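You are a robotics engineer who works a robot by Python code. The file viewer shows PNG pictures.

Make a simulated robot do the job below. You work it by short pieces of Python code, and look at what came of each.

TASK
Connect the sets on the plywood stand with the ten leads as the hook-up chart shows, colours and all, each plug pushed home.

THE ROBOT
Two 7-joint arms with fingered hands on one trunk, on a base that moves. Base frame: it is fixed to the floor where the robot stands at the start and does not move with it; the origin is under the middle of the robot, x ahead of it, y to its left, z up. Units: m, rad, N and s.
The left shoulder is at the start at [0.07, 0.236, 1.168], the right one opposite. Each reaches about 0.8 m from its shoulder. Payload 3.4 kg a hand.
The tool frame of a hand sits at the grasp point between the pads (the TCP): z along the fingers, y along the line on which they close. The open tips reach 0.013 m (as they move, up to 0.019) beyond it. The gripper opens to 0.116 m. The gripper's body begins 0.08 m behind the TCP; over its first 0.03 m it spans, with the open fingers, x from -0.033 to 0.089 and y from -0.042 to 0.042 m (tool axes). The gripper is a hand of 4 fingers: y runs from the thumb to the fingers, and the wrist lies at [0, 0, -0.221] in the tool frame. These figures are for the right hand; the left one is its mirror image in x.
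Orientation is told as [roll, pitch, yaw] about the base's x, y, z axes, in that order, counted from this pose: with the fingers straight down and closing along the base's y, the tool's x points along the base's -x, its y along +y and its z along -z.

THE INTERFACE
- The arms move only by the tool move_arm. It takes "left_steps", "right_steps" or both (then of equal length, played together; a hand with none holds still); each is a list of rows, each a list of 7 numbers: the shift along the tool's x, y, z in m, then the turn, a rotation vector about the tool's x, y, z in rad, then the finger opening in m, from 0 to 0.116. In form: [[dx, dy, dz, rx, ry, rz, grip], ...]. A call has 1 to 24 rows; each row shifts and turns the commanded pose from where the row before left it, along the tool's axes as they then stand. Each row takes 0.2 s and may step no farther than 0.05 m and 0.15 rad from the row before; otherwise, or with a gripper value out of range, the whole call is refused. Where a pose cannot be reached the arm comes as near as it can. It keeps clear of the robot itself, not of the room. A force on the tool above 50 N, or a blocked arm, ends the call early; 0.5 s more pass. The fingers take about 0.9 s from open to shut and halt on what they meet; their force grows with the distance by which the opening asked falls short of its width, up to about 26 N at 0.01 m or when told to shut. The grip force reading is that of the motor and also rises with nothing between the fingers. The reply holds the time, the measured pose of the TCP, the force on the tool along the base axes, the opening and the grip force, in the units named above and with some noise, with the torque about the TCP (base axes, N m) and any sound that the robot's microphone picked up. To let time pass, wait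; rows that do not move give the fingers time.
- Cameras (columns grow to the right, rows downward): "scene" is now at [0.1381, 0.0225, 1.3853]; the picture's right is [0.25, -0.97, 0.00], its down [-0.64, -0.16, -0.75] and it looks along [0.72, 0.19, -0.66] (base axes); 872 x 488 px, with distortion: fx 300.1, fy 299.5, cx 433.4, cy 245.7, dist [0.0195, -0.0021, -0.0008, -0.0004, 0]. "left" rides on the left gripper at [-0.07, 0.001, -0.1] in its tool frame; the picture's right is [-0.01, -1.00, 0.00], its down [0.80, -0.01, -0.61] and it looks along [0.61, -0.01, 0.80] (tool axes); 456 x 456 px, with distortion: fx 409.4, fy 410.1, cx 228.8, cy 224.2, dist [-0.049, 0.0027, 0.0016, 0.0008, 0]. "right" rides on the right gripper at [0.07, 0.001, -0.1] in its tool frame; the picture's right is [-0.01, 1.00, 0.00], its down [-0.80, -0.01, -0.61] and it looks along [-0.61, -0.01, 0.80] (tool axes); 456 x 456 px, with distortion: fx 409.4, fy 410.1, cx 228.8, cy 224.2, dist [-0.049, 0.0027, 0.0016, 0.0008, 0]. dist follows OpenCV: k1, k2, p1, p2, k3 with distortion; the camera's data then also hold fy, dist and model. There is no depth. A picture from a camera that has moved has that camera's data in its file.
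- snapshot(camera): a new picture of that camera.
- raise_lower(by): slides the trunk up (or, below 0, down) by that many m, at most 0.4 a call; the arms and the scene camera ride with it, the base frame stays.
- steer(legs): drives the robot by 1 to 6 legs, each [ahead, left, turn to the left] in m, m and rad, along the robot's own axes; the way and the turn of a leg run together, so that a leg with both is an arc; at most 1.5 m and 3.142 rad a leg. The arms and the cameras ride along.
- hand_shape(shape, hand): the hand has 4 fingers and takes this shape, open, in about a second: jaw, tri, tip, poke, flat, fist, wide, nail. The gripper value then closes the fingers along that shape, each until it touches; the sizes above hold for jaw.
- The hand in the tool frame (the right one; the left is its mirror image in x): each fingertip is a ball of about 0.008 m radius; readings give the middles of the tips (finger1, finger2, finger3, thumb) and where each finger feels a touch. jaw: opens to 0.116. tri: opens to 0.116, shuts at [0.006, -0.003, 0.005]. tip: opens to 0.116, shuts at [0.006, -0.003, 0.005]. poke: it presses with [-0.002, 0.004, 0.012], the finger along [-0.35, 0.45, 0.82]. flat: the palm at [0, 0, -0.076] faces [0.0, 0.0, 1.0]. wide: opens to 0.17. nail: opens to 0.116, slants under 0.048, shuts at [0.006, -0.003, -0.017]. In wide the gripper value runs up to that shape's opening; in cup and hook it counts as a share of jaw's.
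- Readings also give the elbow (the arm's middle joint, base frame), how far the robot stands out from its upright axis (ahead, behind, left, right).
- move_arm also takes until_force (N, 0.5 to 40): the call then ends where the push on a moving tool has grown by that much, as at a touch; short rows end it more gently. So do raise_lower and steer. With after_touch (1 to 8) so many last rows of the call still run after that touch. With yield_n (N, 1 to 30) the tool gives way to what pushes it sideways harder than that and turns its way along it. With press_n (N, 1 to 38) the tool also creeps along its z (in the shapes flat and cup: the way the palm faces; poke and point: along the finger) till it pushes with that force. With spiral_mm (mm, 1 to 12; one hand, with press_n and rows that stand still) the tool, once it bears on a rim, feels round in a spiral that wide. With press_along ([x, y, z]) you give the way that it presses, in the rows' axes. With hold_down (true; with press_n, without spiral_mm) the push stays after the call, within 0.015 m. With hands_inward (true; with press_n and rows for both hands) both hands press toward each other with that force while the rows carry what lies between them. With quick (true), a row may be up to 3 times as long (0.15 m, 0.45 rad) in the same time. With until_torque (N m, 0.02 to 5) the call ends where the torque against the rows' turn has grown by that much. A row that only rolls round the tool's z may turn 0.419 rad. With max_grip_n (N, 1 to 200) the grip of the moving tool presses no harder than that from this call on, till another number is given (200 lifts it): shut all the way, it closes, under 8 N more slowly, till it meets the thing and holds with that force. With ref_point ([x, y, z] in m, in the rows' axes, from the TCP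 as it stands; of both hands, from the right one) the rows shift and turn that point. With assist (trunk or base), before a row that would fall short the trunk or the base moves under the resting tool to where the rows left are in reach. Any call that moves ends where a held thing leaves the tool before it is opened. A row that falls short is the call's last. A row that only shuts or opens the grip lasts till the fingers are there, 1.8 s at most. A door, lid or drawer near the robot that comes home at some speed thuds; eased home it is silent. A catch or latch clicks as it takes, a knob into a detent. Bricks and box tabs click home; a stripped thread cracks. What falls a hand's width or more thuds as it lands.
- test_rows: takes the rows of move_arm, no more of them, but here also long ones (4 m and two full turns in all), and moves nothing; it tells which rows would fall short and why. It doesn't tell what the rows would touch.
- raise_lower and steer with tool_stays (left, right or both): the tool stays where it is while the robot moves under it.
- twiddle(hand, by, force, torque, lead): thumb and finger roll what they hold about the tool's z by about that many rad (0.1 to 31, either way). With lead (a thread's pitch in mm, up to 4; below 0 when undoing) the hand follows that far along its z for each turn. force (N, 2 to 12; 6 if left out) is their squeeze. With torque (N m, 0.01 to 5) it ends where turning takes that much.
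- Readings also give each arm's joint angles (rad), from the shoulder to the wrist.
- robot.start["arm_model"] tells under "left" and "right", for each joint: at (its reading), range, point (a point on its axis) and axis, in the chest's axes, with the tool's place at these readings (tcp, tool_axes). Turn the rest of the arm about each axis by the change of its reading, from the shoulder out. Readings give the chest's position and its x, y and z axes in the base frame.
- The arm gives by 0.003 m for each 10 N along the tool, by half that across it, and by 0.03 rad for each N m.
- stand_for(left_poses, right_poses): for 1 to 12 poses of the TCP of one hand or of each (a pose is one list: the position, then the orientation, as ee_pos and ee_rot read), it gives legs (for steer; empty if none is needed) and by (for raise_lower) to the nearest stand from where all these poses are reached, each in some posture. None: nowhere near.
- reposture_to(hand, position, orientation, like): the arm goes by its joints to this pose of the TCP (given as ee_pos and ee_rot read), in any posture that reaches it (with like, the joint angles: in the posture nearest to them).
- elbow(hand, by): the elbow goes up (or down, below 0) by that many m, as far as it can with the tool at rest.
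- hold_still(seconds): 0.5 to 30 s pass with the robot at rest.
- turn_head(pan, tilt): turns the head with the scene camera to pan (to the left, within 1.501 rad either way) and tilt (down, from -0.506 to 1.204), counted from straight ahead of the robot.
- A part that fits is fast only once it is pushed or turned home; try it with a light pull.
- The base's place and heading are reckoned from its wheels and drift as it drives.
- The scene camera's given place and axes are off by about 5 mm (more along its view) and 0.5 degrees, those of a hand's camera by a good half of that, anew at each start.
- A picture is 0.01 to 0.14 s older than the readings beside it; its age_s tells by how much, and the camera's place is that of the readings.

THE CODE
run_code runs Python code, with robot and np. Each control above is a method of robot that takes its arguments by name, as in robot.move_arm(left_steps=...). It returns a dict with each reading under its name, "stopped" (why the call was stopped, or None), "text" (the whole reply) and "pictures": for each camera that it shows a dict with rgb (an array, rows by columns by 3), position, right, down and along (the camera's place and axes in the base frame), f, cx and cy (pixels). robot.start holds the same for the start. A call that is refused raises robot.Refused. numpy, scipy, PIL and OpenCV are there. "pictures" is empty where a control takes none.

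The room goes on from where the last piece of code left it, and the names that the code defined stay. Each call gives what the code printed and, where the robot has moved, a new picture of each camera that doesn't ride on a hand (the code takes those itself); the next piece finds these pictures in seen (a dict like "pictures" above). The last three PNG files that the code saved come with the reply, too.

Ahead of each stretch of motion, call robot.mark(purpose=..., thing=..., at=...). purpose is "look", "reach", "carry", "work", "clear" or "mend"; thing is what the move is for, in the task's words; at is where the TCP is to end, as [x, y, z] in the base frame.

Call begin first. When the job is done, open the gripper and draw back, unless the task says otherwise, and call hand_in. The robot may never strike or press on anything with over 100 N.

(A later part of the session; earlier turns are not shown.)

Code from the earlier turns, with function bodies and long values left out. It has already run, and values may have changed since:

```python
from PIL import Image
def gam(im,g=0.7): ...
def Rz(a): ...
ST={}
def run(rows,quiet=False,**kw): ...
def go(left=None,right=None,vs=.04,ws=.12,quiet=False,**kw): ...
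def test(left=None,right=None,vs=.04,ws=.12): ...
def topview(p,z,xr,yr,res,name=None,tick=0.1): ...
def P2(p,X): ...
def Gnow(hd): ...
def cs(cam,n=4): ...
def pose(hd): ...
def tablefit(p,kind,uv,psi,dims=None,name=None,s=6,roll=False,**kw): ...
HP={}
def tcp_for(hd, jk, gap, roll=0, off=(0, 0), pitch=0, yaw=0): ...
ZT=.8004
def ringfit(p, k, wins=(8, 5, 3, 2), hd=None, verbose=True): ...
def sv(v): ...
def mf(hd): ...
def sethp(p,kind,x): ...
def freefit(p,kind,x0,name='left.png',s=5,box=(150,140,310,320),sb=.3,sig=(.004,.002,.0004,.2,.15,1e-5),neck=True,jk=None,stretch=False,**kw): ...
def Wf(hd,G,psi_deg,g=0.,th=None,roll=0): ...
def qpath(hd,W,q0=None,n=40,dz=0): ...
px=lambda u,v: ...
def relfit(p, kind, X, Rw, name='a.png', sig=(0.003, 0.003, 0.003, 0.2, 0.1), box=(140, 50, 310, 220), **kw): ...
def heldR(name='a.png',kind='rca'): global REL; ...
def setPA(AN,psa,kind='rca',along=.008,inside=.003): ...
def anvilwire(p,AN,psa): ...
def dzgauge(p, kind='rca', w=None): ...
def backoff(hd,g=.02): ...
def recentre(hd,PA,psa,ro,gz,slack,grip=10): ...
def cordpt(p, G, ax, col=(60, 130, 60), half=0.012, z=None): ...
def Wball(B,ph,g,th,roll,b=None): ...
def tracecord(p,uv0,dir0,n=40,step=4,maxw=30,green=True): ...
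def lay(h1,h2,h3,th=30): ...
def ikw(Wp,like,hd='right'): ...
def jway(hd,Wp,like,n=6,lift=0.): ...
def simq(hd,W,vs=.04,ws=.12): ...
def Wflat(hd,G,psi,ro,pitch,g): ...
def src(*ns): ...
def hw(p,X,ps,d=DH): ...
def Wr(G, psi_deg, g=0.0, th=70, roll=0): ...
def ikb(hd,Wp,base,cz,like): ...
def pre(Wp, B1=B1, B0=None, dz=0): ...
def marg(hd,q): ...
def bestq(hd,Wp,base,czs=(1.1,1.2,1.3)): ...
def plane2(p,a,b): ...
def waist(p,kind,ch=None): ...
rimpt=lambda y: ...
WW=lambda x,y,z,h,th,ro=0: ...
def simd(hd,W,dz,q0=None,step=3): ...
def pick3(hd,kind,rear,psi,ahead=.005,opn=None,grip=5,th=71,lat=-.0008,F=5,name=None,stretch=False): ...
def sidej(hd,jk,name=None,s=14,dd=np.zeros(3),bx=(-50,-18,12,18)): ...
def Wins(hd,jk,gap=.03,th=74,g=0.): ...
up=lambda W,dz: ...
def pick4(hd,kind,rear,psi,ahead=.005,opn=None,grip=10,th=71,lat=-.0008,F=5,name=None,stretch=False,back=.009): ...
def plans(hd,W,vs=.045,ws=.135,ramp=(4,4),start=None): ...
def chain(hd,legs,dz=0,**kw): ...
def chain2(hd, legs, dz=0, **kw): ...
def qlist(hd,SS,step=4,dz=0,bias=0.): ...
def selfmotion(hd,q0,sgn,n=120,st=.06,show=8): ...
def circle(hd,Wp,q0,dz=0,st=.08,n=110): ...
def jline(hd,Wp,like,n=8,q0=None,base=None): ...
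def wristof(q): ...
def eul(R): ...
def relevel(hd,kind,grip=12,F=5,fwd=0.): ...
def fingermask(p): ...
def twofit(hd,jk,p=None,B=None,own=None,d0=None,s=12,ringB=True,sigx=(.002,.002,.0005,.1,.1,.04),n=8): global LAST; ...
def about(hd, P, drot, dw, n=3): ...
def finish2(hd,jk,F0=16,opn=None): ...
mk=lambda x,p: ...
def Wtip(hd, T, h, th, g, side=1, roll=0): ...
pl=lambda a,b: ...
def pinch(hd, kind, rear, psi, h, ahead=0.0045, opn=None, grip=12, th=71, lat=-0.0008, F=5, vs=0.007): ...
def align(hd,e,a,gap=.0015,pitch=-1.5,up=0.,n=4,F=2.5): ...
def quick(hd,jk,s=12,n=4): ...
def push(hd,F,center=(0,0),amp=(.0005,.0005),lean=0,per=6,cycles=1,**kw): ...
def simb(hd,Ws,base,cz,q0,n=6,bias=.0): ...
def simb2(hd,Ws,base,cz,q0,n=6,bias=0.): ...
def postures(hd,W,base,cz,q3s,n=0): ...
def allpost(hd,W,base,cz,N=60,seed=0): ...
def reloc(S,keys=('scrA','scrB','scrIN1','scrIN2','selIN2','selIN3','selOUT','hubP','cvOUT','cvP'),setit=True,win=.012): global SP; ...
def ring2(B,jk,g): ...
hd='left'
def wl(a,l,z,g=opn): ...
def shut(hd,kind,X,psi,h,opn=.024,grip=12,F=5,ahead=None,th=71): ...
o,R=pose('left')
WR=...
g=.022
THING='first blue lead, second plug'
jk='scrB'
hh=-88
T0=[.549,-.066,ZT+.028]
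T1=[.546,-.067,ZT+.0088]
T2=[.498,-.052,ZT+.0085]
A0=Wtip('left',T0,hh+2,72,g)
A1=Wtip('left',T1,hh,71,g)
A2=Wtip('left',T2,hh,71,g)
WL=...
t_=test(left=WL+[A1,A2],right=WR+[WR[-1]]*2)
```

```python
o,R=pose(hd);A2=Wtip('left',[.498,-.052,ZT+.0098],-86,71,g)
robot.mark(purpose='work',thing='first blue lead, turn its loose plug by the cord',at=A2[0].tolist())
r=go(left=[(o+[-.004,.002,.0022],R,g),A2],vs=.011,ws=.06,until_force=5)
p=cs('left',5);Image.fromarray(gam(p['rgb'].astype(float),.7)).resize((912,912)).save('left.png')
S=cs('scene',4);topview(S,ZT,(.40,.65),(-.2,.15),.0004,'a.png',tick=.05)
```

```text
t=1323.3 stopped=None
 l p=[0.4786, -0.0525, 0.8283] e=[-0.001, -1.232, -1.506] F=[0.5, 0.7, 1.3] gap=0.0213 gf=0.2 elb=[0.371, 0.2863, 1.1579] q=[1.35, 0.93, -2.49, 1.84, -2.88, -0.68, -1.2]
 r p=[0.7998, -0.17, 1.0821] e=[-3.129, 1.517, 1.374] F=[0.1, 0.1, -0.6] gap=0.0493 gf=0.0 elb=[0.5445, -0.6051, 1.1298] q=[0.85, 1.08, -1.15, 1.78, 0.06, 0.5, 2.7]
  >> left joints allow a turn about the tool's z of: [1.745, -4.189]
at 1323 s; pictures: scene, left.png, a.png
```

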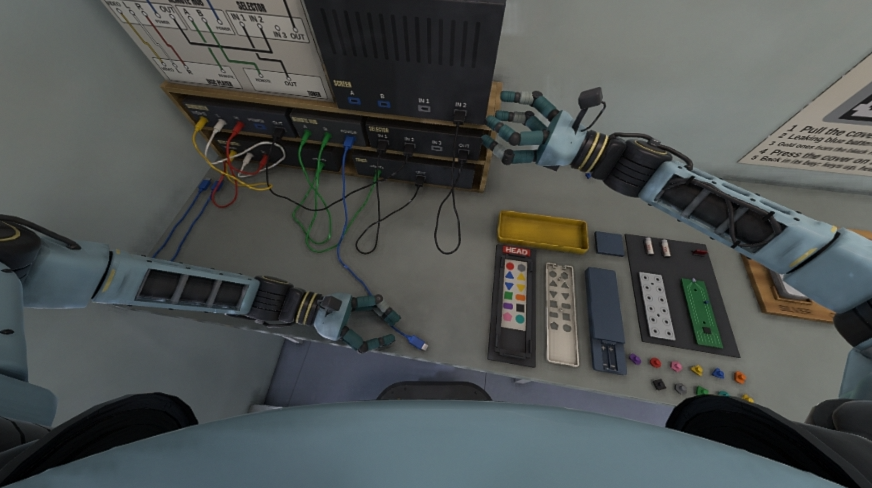

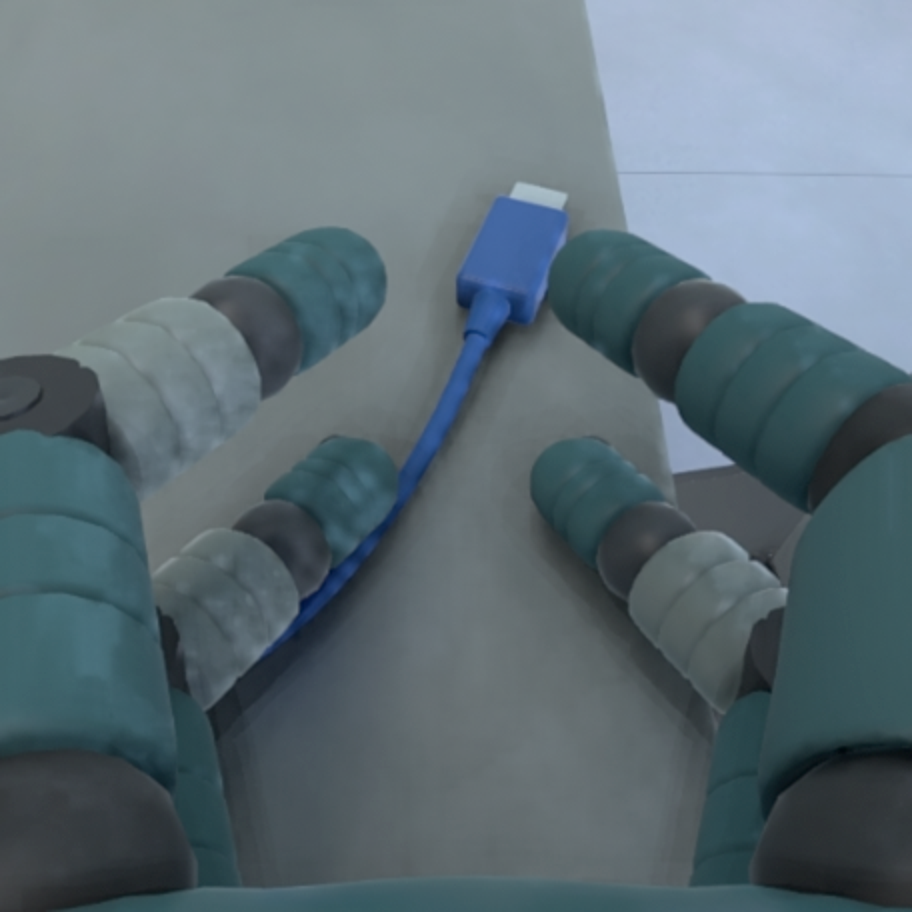

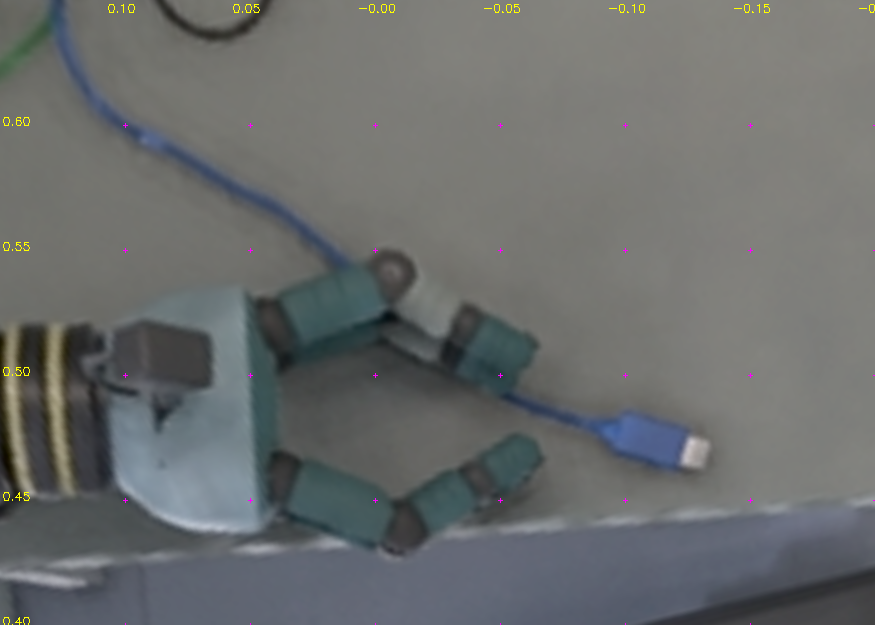

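```python
X,psi=tablefit(p,'usb',(246,149),np.radians(-104),name='a.png',usepin=True)
def wpk(X,psi,h,a,z,g,l=0,th=71):
    G=X+Rz(psi)@[a,l,0];G[2]=ZT+.0085+z;return Wf(hd,G,h,g,th)
for hx in (-96,-99,-102,-105):
    W=[wpk(X,psi,(hx-86)/2,-.025,.004,.024,-.004),wpk(X,psi,hx,-.008,.003,.024),wpk(X,psi,hx,.005,.0012,.022)]
    print(hx,end=' ');test(left=W,vs=.009,ws=.04)
```

```text
edges 132 med 0.35 outl 0.08 bias -0.16; usb rear [ 0.4754 -0.0996  0.805 ] psi -105.3
-96 8 rows: every row is in reach
left fingertips at the last pose, as now bent (base frame): [[0.491, -0.117, 0.846], [0.492, -0.104, 0.81], [0.455, -0.101, 0.81], [0.454, -0.113, 0.846]]
-99 8 rows: every row is in reach
left fingertips at the last pose, as now bent (base frame): [[0.491, -0.118, 0.846], [0.492, -0.105, 0.81], [0.455, -0.1, 0.81], [0.453, -0.112, 0.846]]
-102 10 rows: every row is in reach
left fingertips at the last pose, as now bent (base frame): [[0.49, -0.118, 0.846], [0.492, -0.106, 0.81], [0.455, -0.098, 0.81], [0.452, -0.111, 0.846]]
-105 11 rows: every row is in reach
left fingertips at the last pose, as now bent (base frame): [[0.489, -0.119, 0.846], [0.492, -0.107, 0.81], [0.455, -0.098, 0.81], [0.452, -0.11, 0.846]]
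at 1323 s; pictures: scene, a.png
```

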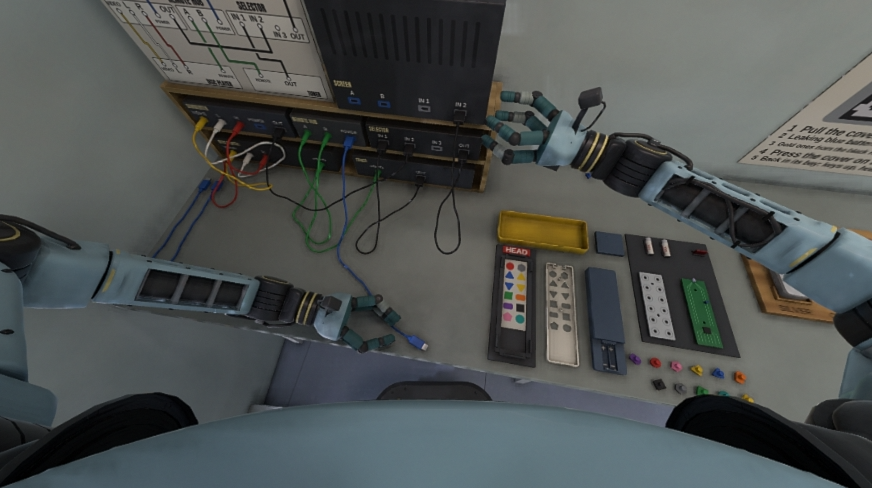

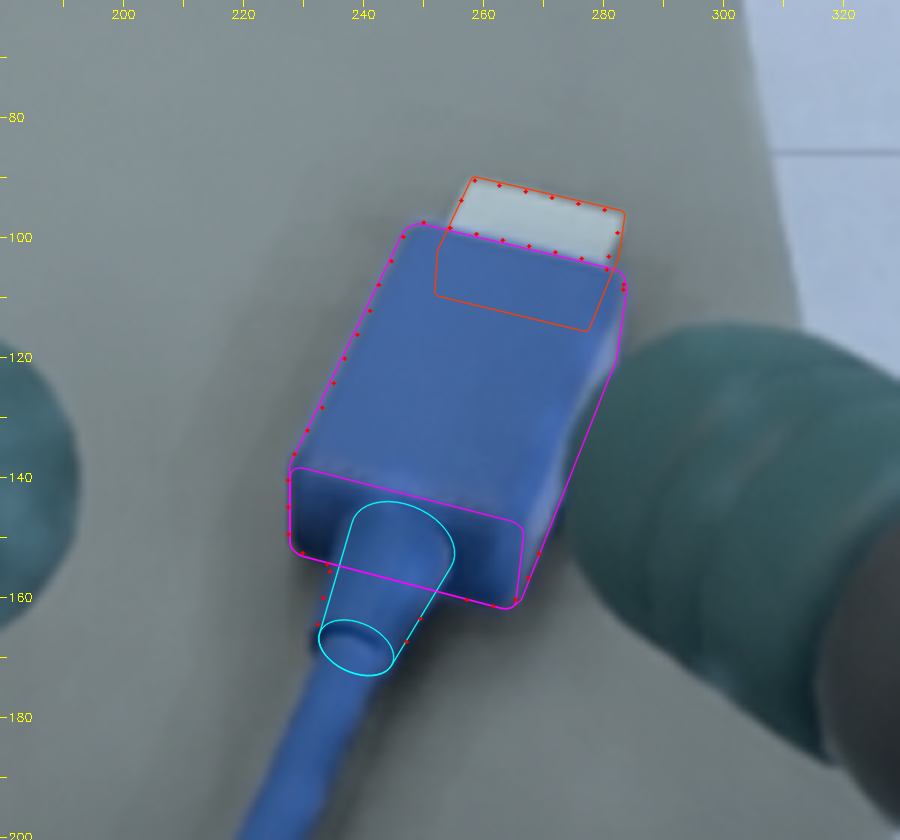

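```python
hx=-103
W=[wpk(X,psi,-95,-.028,.004,.024,-.003),wpk(X,psi,hx,-.010,.004,.025)]
robot.mark(purpose='reach',thing=THING,at=wpk(X,psi,hx,.005,0,.02)[0].tolist())
r=go(left=W,vs=.009,ws=.04,until_force=5)
p=cs('left',4);Image.fromarray(gam(p['rgb'].astype(float),.7)).resize((912,912)).save('left.png')
X,psi=tablefit(p,'usb',P2(p,X)[0],psi,name='a.png',usepin=True);print(np.round(Rz(-psi)@(Gnow(hd)-X)*1e3,1))
```

```text
t=1325.0 stopped=None
 l p=[0.4807, -0.0777, 0.8297] e=[-0.026, -1.242, -1.668] F=[0.2, 0.2, 0.0] gap=0.0228 gf=0.0 elb=[0.4206, 0.2639, 1.1644] q=[1.42, 0.72, -2.55, 1.77, -2.88, -0.77, -1.14]
 r p=[0.7999, -0.1702, 1.082] e=[-3.127, 1.516, 1.373] F=[-0.1, -1.4, -0.2] gap=0.0493 gf=0.0 elb=[0.5433, -0.603, 1.1276] q=[0.85, 1.08, -1.15, 1.78, 0.06, 0.5, 2.7]
  >> left hand out of reach, approached as far as the arm can: row 7 (row 7: joint 3, 5 at its end (1 is at the shoulder); short by 0.004 m and 0.035 rad) | left joints allow a turn about the tool's z of: [1.745, -4.189]
edges 62 med 0.35 outl 0.11 bias 0.07; usb rear [ 0.4744 -0.0992  0.805 ] psi -100.8
[-21.2   1.8   7.3]
at 1325 s; pictures: scene, left.png, a.png
```

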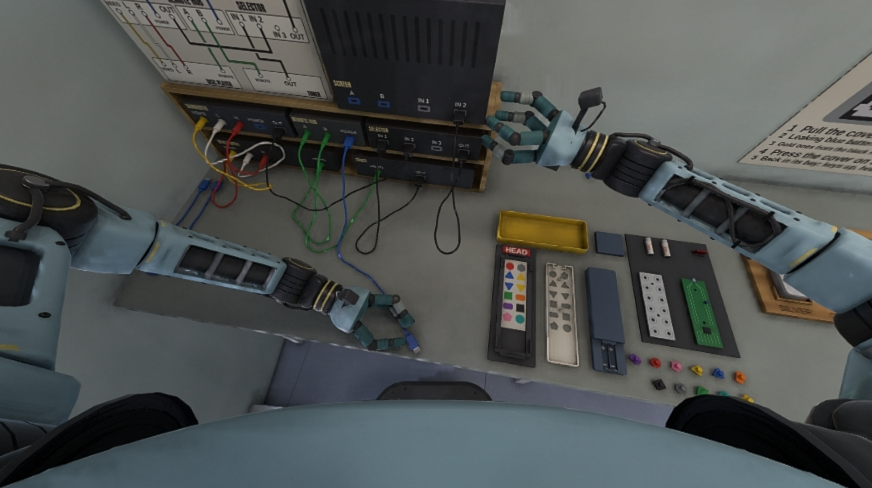

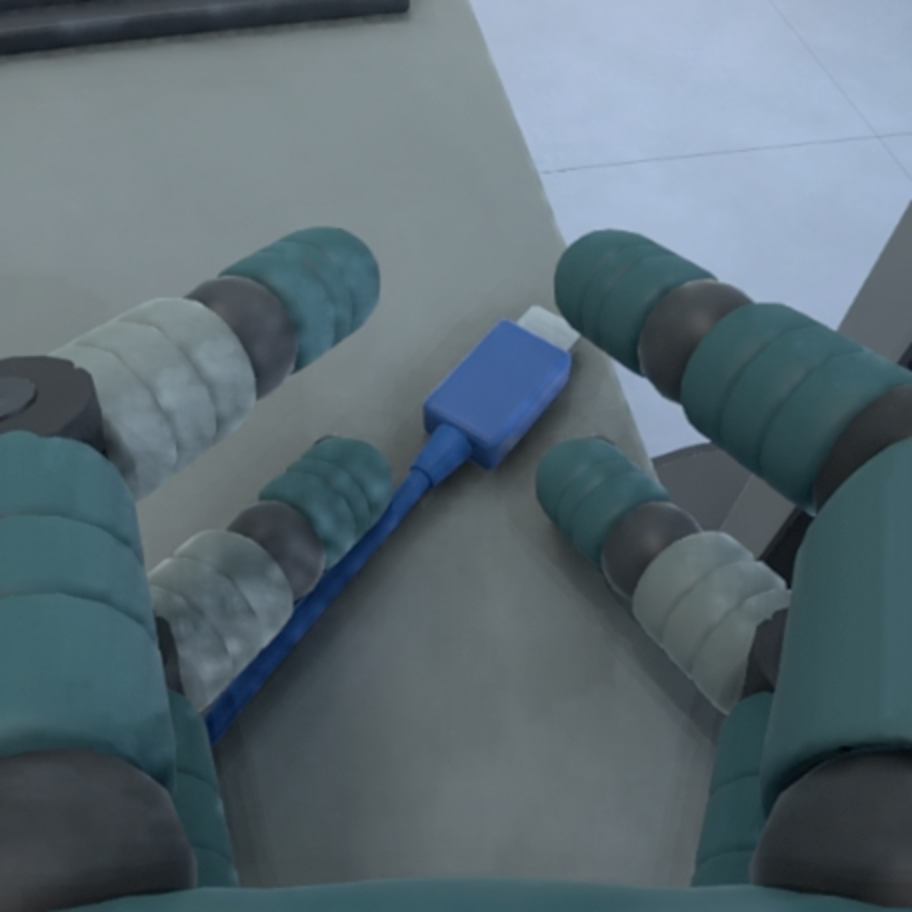

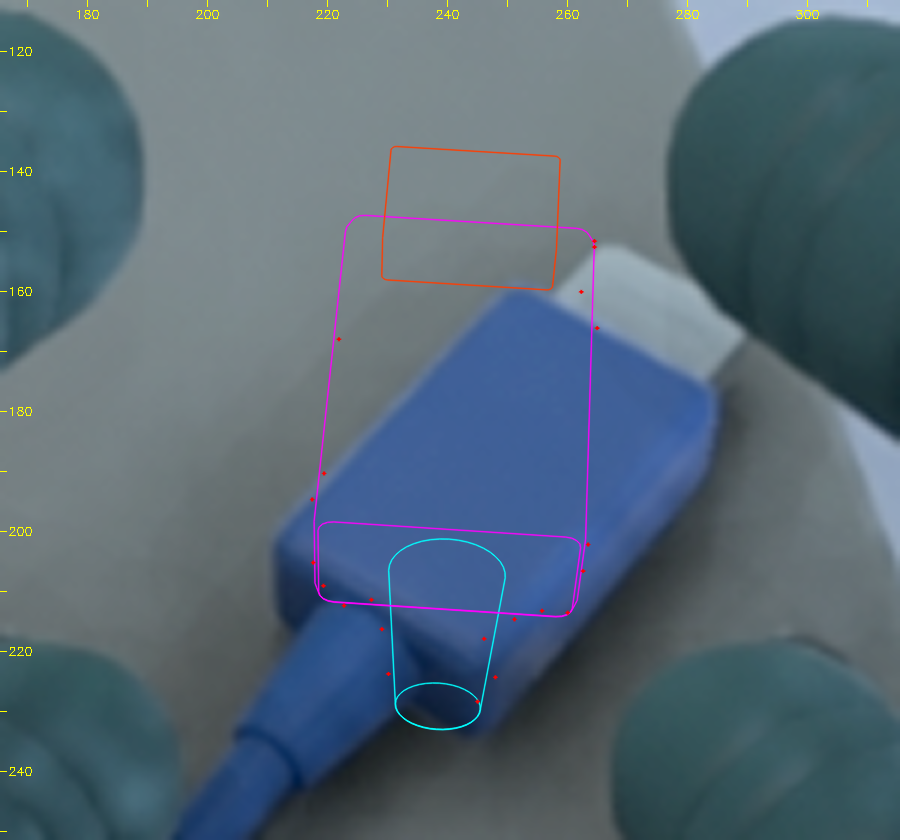

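```python
X,psi=tablefit(p,'usb',(228,218),np.radians(-132),name='a.png',usepin=True);print(np.round(Rz(-psi)@(Gnow(hd)-X)*1e3,1))
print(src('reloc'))
o,R=pose(hd)
Wx=[(o+[0,0,.02],R,.025),Wf('left',[.49,-.085,.83],-135,.02,71),Wf('left',[.476,-.097,.809],-137,.02,71),Wf('left',[.52,-.07,.87],-115,0,76),Wf('left',[.60,-.02,.94],-62,0,82),Wf('left',[.70,.03,1.02],-12,0,80),Wins('left','scrB',.035,66),Wins('left','scrB',.022,84)]
for b,cz in (((.24,.0,.2),1.22),((.22,.05,.0),1.22),((.22,.05,.2),1.22),((.20,.1,-.1),1.22)):
    print(b,cz);simb('left',Wx,b,cz,ST['left_joint angles'])
```

```text
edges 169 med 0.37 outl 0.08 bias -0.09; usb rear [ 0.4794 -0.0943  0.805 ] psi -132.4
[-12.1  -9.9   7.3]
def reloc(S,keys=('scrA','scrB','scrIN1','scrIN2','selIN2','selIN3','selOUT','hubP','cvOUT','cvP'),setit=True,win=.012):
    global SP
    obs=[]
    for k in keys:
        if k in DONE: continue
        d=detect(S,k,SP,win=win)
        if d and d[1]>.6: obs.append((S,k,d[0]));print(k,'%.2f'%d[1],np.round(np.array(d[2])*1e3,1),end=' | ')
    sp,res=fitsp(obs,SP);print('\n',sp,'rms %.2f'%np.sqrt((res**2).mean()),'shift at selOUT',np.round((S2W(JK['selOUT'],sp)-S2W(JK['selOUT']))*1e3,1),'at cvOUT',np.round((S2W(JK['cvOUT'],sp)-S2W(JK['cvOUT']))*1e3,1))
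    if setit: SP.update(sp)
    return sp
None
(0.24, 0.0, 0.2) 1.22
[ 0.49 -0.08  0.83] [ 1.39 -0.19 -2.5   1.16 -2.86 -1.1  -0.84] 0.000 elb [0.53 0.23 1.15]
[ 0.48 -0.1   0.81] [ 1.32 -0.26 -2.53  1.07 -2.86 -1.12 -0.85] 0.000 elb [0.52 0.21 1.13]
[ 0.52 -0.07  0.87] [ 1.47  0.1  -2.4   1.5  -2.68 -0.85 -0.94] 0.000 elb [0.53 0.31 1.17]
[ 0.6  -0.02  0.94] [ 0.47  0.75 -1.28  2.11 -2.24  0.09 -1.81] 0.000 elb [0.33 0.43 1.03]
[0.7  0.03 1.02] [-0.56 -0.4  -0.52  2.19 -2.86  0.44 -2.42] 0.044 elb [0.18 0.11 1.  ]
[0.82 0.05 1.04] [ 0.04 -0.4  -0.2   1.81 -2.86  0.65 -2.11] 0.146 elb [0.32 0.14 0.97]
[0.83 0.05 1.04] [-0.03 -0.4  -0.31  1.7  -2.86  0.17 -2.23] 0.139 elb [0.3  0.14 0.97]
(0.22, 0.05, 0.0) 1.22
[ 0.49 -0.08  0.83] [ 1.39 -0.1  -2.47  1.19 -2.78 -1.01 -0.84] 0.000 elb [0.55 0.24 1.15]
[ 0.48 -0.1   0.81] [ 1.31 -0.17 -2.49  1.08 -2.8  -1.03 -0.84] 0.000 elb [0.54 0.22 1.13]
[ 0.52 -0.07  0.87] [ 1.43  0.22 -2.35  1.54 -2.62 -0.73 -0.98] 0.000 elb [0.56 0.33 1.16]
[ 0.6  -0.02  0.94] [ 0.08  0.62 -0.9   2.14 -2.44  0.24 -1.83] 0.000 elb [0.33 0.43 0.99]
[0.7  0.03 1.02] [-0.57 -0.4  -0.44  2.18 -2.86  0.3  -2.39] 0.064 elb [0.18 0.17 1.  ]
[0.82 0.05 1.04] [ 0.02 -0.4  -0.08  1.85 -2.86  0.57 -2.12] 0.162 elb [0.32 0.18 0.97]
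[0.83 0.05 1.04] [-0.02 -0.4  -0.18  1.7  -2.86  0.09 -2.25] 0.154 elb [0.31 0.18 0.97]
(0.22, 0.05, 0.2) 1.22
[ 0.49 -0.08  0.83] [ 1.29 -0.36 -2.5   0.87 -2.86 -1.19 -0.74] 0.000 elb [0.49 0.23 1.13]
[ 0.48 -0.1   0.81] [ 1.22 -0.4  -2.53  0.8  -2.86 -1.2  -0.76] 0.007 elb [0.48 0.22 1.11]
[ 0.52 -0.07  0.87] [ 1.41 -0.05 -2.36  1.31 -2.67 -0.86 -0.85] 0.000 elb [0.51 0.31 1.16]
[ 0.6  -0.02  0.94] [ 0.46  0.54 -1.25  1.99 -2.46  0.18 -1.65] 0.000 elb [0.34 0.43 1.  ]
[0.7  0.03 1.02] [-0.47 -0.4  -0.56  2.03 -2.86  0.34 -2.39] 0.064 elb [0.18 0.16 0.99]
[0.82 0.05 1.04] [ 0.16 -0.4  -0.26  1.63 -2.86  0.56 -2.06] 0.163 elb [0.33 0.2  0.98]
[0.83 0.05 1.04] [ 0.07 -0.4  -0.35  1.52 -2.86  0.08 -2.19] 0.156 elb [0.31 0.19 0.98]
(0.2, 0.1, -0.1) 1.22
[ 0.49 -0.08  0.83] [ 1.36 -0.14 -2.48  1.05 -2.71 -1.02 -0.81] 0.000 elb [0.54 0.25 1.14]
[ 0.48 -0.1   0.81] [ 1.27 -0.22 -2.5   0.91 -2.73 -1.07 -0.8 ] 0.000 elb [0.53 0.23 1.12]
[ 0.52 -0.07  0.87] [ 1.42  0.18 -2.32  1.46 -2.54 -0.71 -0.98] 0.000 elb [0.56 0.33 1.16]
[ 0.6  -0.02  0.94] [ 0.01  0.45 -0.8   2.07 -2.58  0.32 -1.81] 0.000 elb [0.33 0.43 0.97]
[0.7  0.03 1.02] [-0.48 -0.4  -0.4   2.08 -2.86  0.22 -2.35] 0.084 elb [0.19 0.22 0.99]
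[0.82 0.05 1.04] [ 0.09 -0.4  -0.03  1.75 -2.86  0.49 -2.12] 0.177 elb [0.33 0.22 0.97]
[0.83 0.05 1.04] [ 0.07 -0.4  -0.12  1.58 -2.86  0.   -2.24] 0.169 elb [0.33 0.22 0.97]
at 1325 s; pictures: a.png
```

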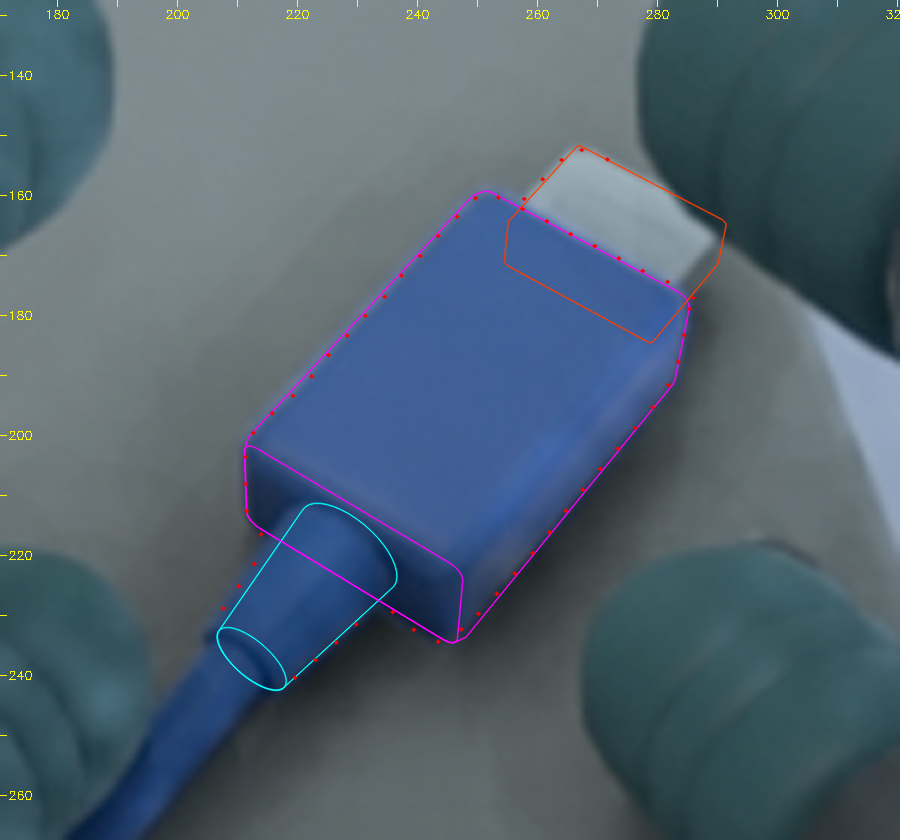

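```python
g=.023;z=ZT+.0097
W=[Wtip('left',T,h_,71,g,side=-1) for T,h_ in [([.461,-.088,z],-94),([.50,-.110,z],-90),([.54,-.121,z],-85),([.575,-.125,z],-80),([.605,-.122,z],-76)]]
t_=test(left=W,vs=.012,ws=.04)
robot.mark(purpose='mend',thing='first blue lead, swing its loose plug to a reachable heading',at=W[-1][0].tolist())
rows,_=plans(hd,W,vs=.013,ws=.04,ramp=(3,3));r=run({hd:rows},until_force=5)
p=cs('left',4);Image.fromarray(gam(p['rgb'].astype(float),.7)).resize((912,912)).save('left.png')
S=cs('scene',4);topview(S,ZT,(.45,.75),(-.25,.2),.0005,'a.png',tick=.05)
```

```text
15 rows: every row is in reach
left fingertips at the last pose, as now bent (base frame): [[0.646, -0.124, 0.846], [0.644, -0.112, 0.81], [0.605, -0.121, 0.81], [0.607, -0.133, 0.846]]
t=1332.6 stopped=None
 l p=[0.6253, -0.118, 0.8278] e=[0.01, -1.242, -1.345] F=[0.3, -0.7, 0.0] gap=0.0220 gf=0.0 elb=[0.4393, 0.2306, 1.1311] q=[1.26, 0.6, -2.25, 1.55, -2.6, -0.59, -1.11]
 r p=[0.7998, -0.1704, 1.0821] e=[-3.132, 1.516, 1.373] F=[-0.3, 0.2, 0.2] gap=0.0493 gf=0.0 elb=[0.5433, -0.603, 1.1276] q=[0.85, 1.08, -1.15, 1.78, 0.06, 0.5, 2.7]
  >> left joints allow a turn about the tool's z of: [1.92, -4.363]
at 1333 s; pictures: scene, left.png, a.png
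```

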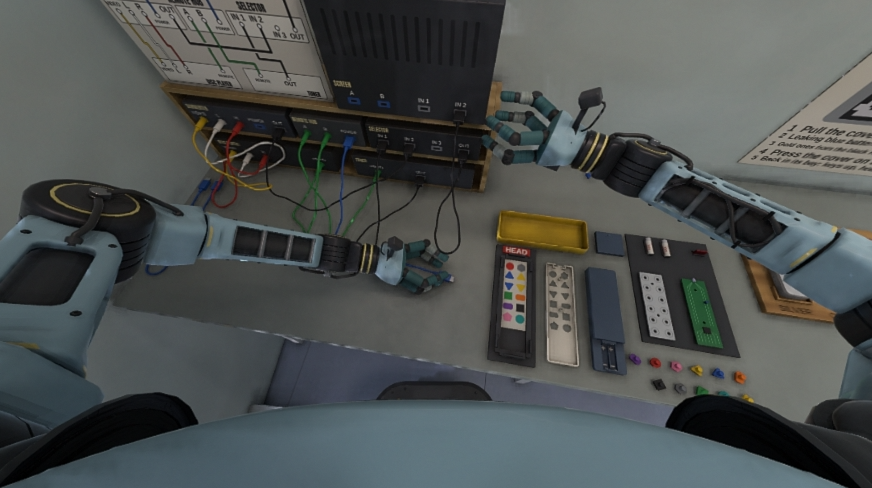

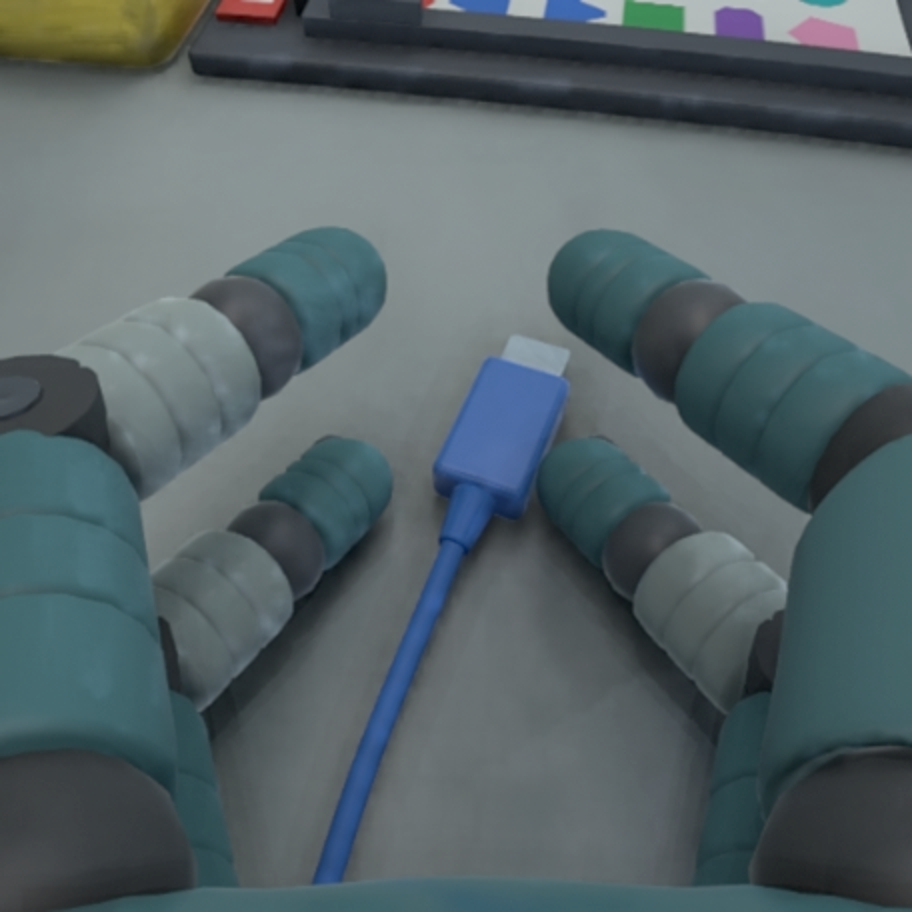

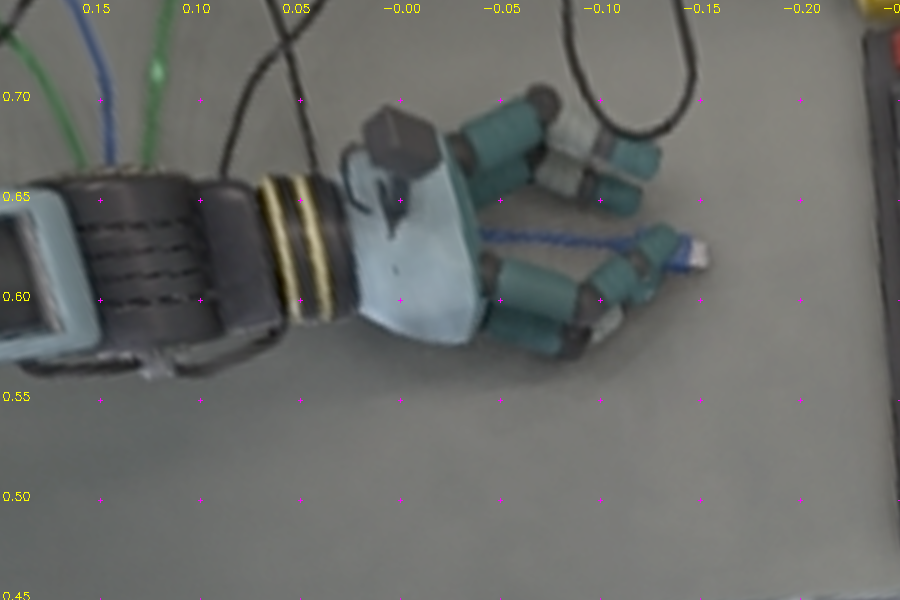

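```python
X,psi=tablefit(p,'usb',(239,246),np.radians(-94),name=None,usepin=True)
hx=-90;W=[wpk(X,psi,hx,.005,.0012,.022,l=.0005)]
t_=test(left=W,vs=.007,ws=.035)
robot.mark(purpose='reach',thing=THING,at=W[0][0].tolist())
r=go(left=W,vs=.007,ws=.035,until_force=5)
p=cs('left',4);X,psi=tablefit(p,'usb',P2(p,X)[0],psi,name='a.png',usepin=True);print(np.round(Rz(-psi)@(Gnow(hd)-X)*1e3,1))
```

```text
edges 181 med 0.34 outl 0.07 bias 0.12; usb rear [ 0.6232 -0.1203  0.805 ] psi -97.3
8 rows: every row is in reach
left fingertips at the last pose, as now bent (base frame): [[0.641, -0.136, 0.846], [0.642, -0.124, 0.81], [0.602, -0.124, 0.81], [0.603, -0.136, 0.846]]
t=1334.7 stopped=None
 l p=[0.622, -0.1268, 0.8286] e=[-0.008, -1.245, -1.558] F=[-0.2, -0.3, -1.1] gap=0.0221 gf=0.0 elb=[0.4705, 0.1985, 1.1404] q=[1.34, 0.43, -2.36, 1.36, -2.73, -0.83, -0.96]
 r p=[0.7999, -0.1705, 1.082] e=[-3.126, 1.516, 1.377] F=[-0.5, -0.2, -1.0] gap=0.0493 gf=0.1 elb=[0.5433, -0.603, 1.1276] q=[0.85, 1.08, -1.15, 1.78, 0.06, 0.5, 2.7]
  >> left joints allow a turn about the tool's z of: [2.094, -4.014]
edges 208 med 0.31 outl 0.06 bias 0.10; usb rear [ 0.6241 -0.1218  0.805 ] psi -97.7
[ 5.4 -0.3  6.1]
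at 1335 s; pictures: scene, a.png
```

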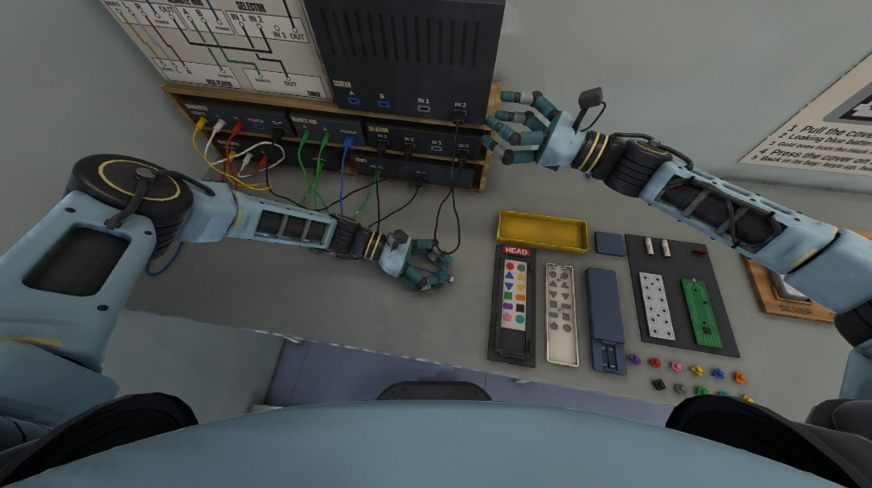

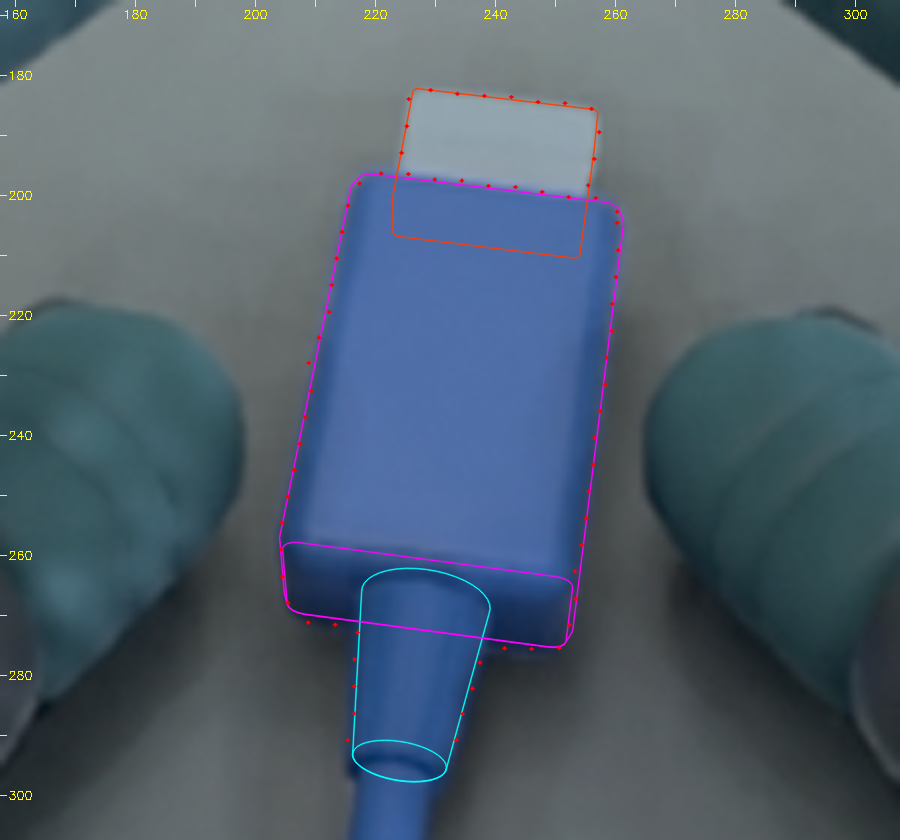

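```python
hx=-93.5
r=go(left=[wpk(X,psi,hx,.0052,.0003,.022,l=-.0002)],vs=.007,ws=.035,until_force=5,quiet=True);print([k for k in r if 'reach' in k],r['left_joint angles'])
p=shut(hd,'usb',X,psi,np.radians(hx),opn=.022,F=6,ahead=.0055)
```

```text
[] [1.346, 0.387, -2.386, 1.3, -2.759, -0.89, -0.934]
G [ 0.6241 -0.1258  0.8079] [1.4, -0.4, 6.4] [None, [0.0199, 0.011, 0.008], [0.0191, -0.0087, 0.006], None] [[-0.0189, 0.0062, 0.004], [0.0191, 0.0139, 0.0054], [0.0191, -0.0143, 0.0054], [-0.0189, -0.0044, 0.0043]] 1337.6
edges 157 med 0.28 outl 0.10 bias 0.03; left usb ahead,left,dz mm [ 6.14  0.23 -2.84] ypr [-3.6 -1.3 -0. ]
at 1338 s; pictures: scene, left.png
```

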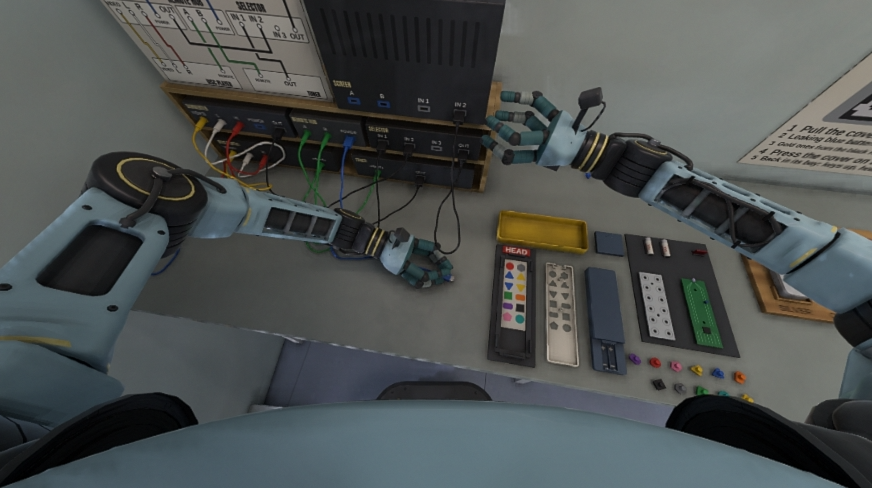

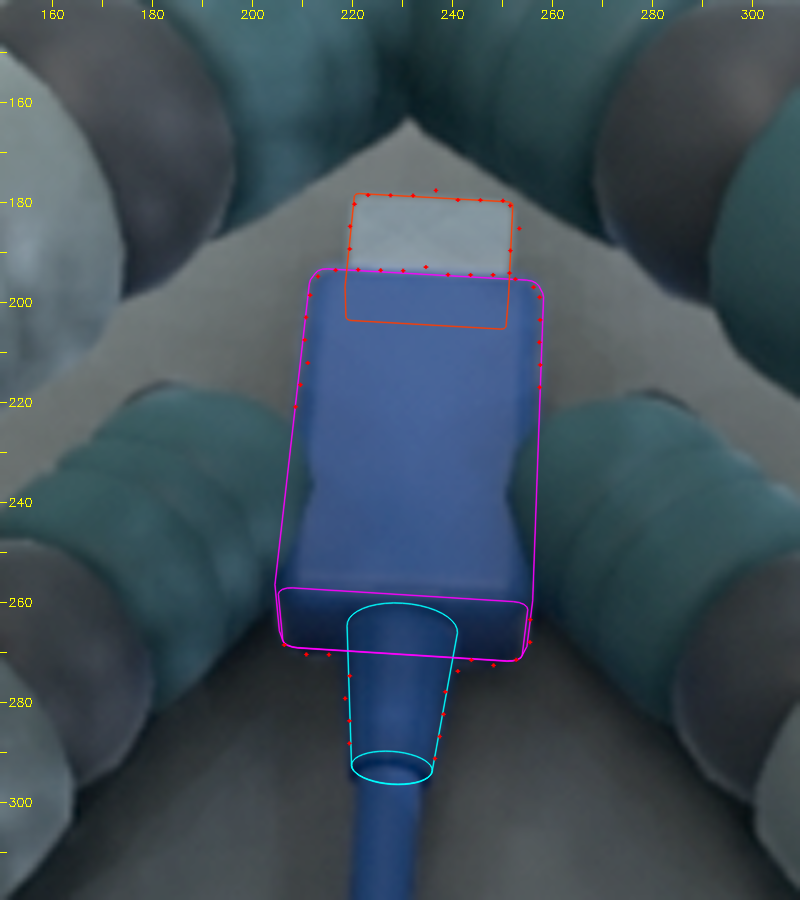

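```python
Pt=tcp_for(hd,jk,.005,off=(0,.006),pitch=np.radians(1.5))
WL=[WW(.623,-.121,.83,-91,73),WW(.625,-.07,.875,-68,85),WW(.66,-.005,.935,-35,88),WW(.73,.038,1.01,-3,80),WW(.79,.045,1.043,7,72),(Pt[0],Pt[1],0.)]
qpath(hd,WL);t_=test(left=WL)
if 'every row' in t_['text']:
    robot.mark(purpose='carry',thing='first blue lead, second plug to screen B',at=Pt[0].tolist())
    rows,_=plans(hd,WL,vs=.032,ws=.11,ramp=(4,4));r=run({hd:rows},max_grip_n=23)
    p=cs(hd,3);x=freefit(p,'usb',HP[hd]['f'],name=None,usepin=True);sethp(p,'usb',x)
    B=cs('right',8);rb=ring2(B,jk,ringfit(B,jk,wins=(6,4,2),verbose=False))
    HP[hd]['f'][4]=np.radians(-5)
    e,a,dl=twofit(hd,jk,p,B,own=(-.7,np.nan),d0=(0,0,0),ringB=rb,sigx=(.002,.002,.0005,.1,.05,.005),usepin=True)
```

```text
[ 0.62 -0.13  0.83] [ 1.33  0.37 -2.38  1.26 -2.76 -0.91 -0.93] 0.0001 [0.48 0.18 1.14]
[ 0.62 -0.08  0.88] [ 1.28  0.76 -2.23  1.61 -2.57 -0.78 -1.15] 0.0000 [0.41 0.26 1.14]
[ 0.64 -0.03  0.93] [ 1.05  1.09 -1.95  1.93 -2.15 -0.59 -1.61] 0.0001 [0.32 0.3  1.14]
[0.68 0.02 0.98] [ 0.87  1.18 -1.64  2.2  -1.09 -0.61 -2.58] 0.0001 [0.29 0.3  1.14]
[0.77 0.04 1.05] [ 1.49  0.88 -1.87  2.19 -0.09 -1.12 -2.97] 0.0002 [0.4  0.28 1.2 ]
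[0.82 0.05 1.06] [ 1.64  0.7  -1.9   1.95  0.21 -1.09 -3.  ] 0.0000 [0.44 0.25 1.23]
18 rows: every row is in reach
left fingertips at the last pose, as now bent (base frame): [[0.831, 0.056, 1.077], [0.818, 0.062, 1.041], [0.822, 0.034, 1.041], [0.833, 0.045, 1.077]]
t=1342.7 stopped=None
 l p=[0.8212, 0.0482, 1.0614] e=[0.018, -1.207, 0.122] F=[-0.6, 0.1, 0.3] gap=0.0032 gf=22.9 elb=[0.437, 0.253, 1.2281] q=[1.65, 0.7, -1.92, 1.97, 0.2, -1.1, -2.99]
 r p=[0.7998, -0.1705, 1.082] e=[-3.126, 1.516, 1.373] F=[0.0, -0.7, 0.2] gap=0.0493 gf=0.0 elb=[0.5441, -0.6022, 1.1331] q=[0.84, 1.08, -1.15, 1.78, 0.06, 0.5, 2.69]
  >> left_touch: [-, [0.0184, 0.0085, 0.0045], [0.0188, -0.0093, 0.0052], -] | left joints allow a turn about the tool's z of: [0.524, -5.76]
neck -1.375 0.118; edges 138 med 0.38 outl 0.06 bias 0.36; left usb ahead,left,dz mm [ 6.17 -0.31 -2.74] ypr [-1.2 -6.8 -0. ]
edges 190 med 0.37 outl 0.05 bias 0.34; nB 50 ringB [-3.2403 -0.8673] ring own [-0.7  nan] 
 in hand [ 6.4  -0.31 -2.51] [-1.1 -7.1 -0. ] delta [ 0.27 -0.27 -0.57] 
 TIP-JACK (in,left,up) [-6.51 -0.95  8.65] ypr [ 2.3 -4.2  0.3]
at 1343 s; pictures: scene, right.png, left.png
```

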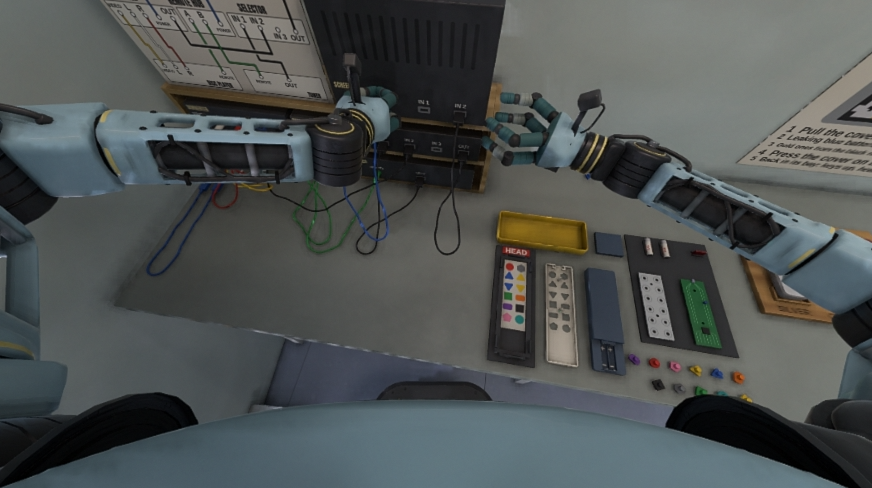

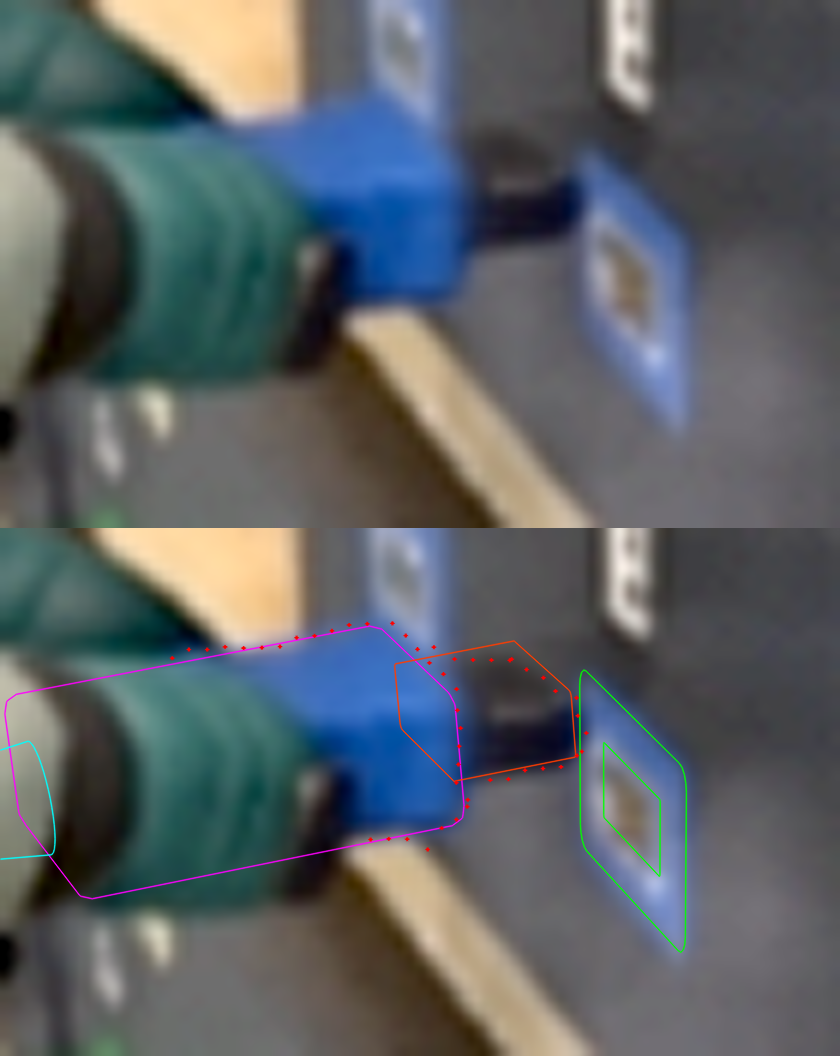

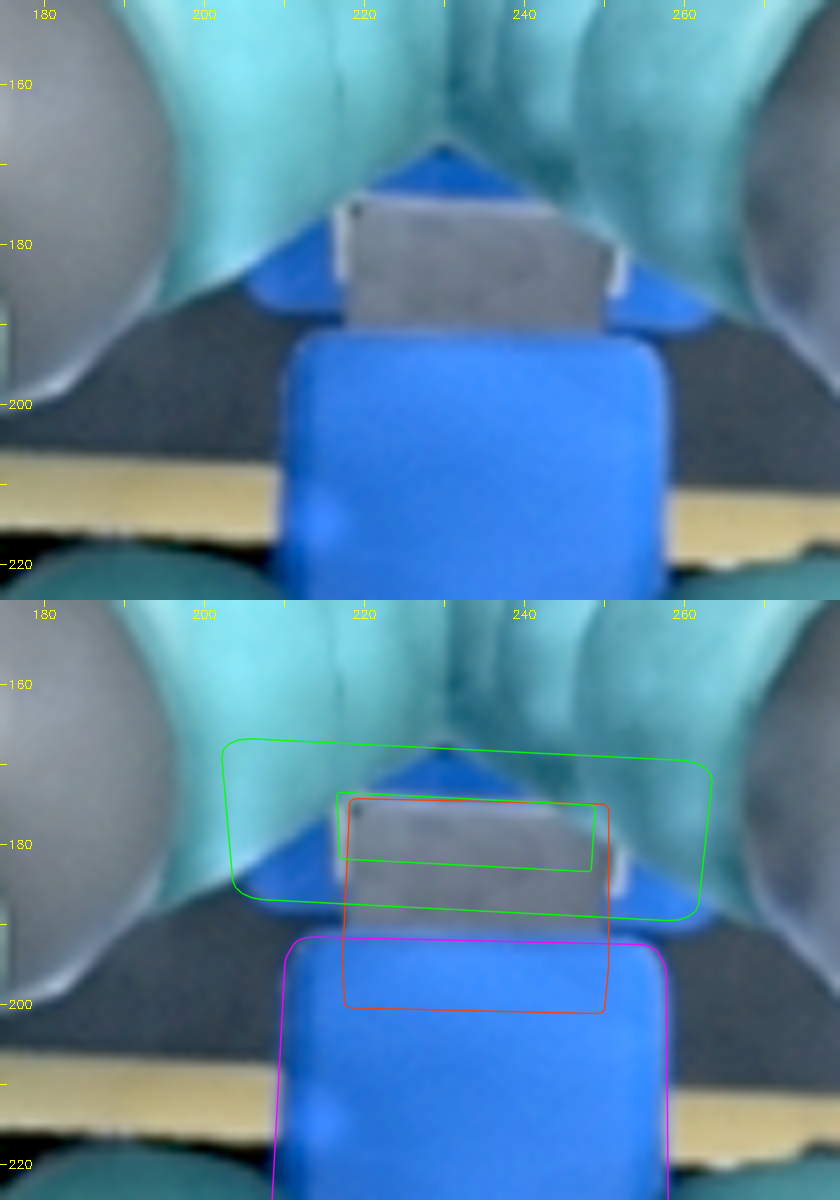

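```python
robot.mark(purpose='work',thing='first blue lead, second plug into screen B',at=tcp_for(hd,jk,-.0085)[0].tolist())
e=np.array([-.0062,-.00025,.0079]);a=np.radians([2.3,-2.,.3])
r=align(hd,e,a,gap=.0018,pitch=-2.)
p=cs(hd,3);B=cs('right',8);rb=ring2(B,jk,rb);HP[hd]['f'][4]=np.radians(-5)
e,a,dl=twofit(hd,jk,p,B,own=(0,np.nan),d0=dl,ringB=rb,sigx=(.002,.002,.0005,.1,.02,.005),usepin=True)
```

```text
1344.2 [0.3, -1.0, -0.6] []
edges 192 med 0.27 outl 0.07 bias 0.22; nB 54 ringB [-3.7683 -1.6146] ring own [ 0. nan] 
 in hand [ 6.21 -0.4  -2.33] [-1.3 -4.1 -0. ] delta [-0.39 -0.01  0.42] 
 TIP-JACK (in,left,up) [-1.12 -1.02 -0.41] ypr [-0.1 -1.2  0.3]
at 1344 s; pictures: scene, right.png, left.png
```

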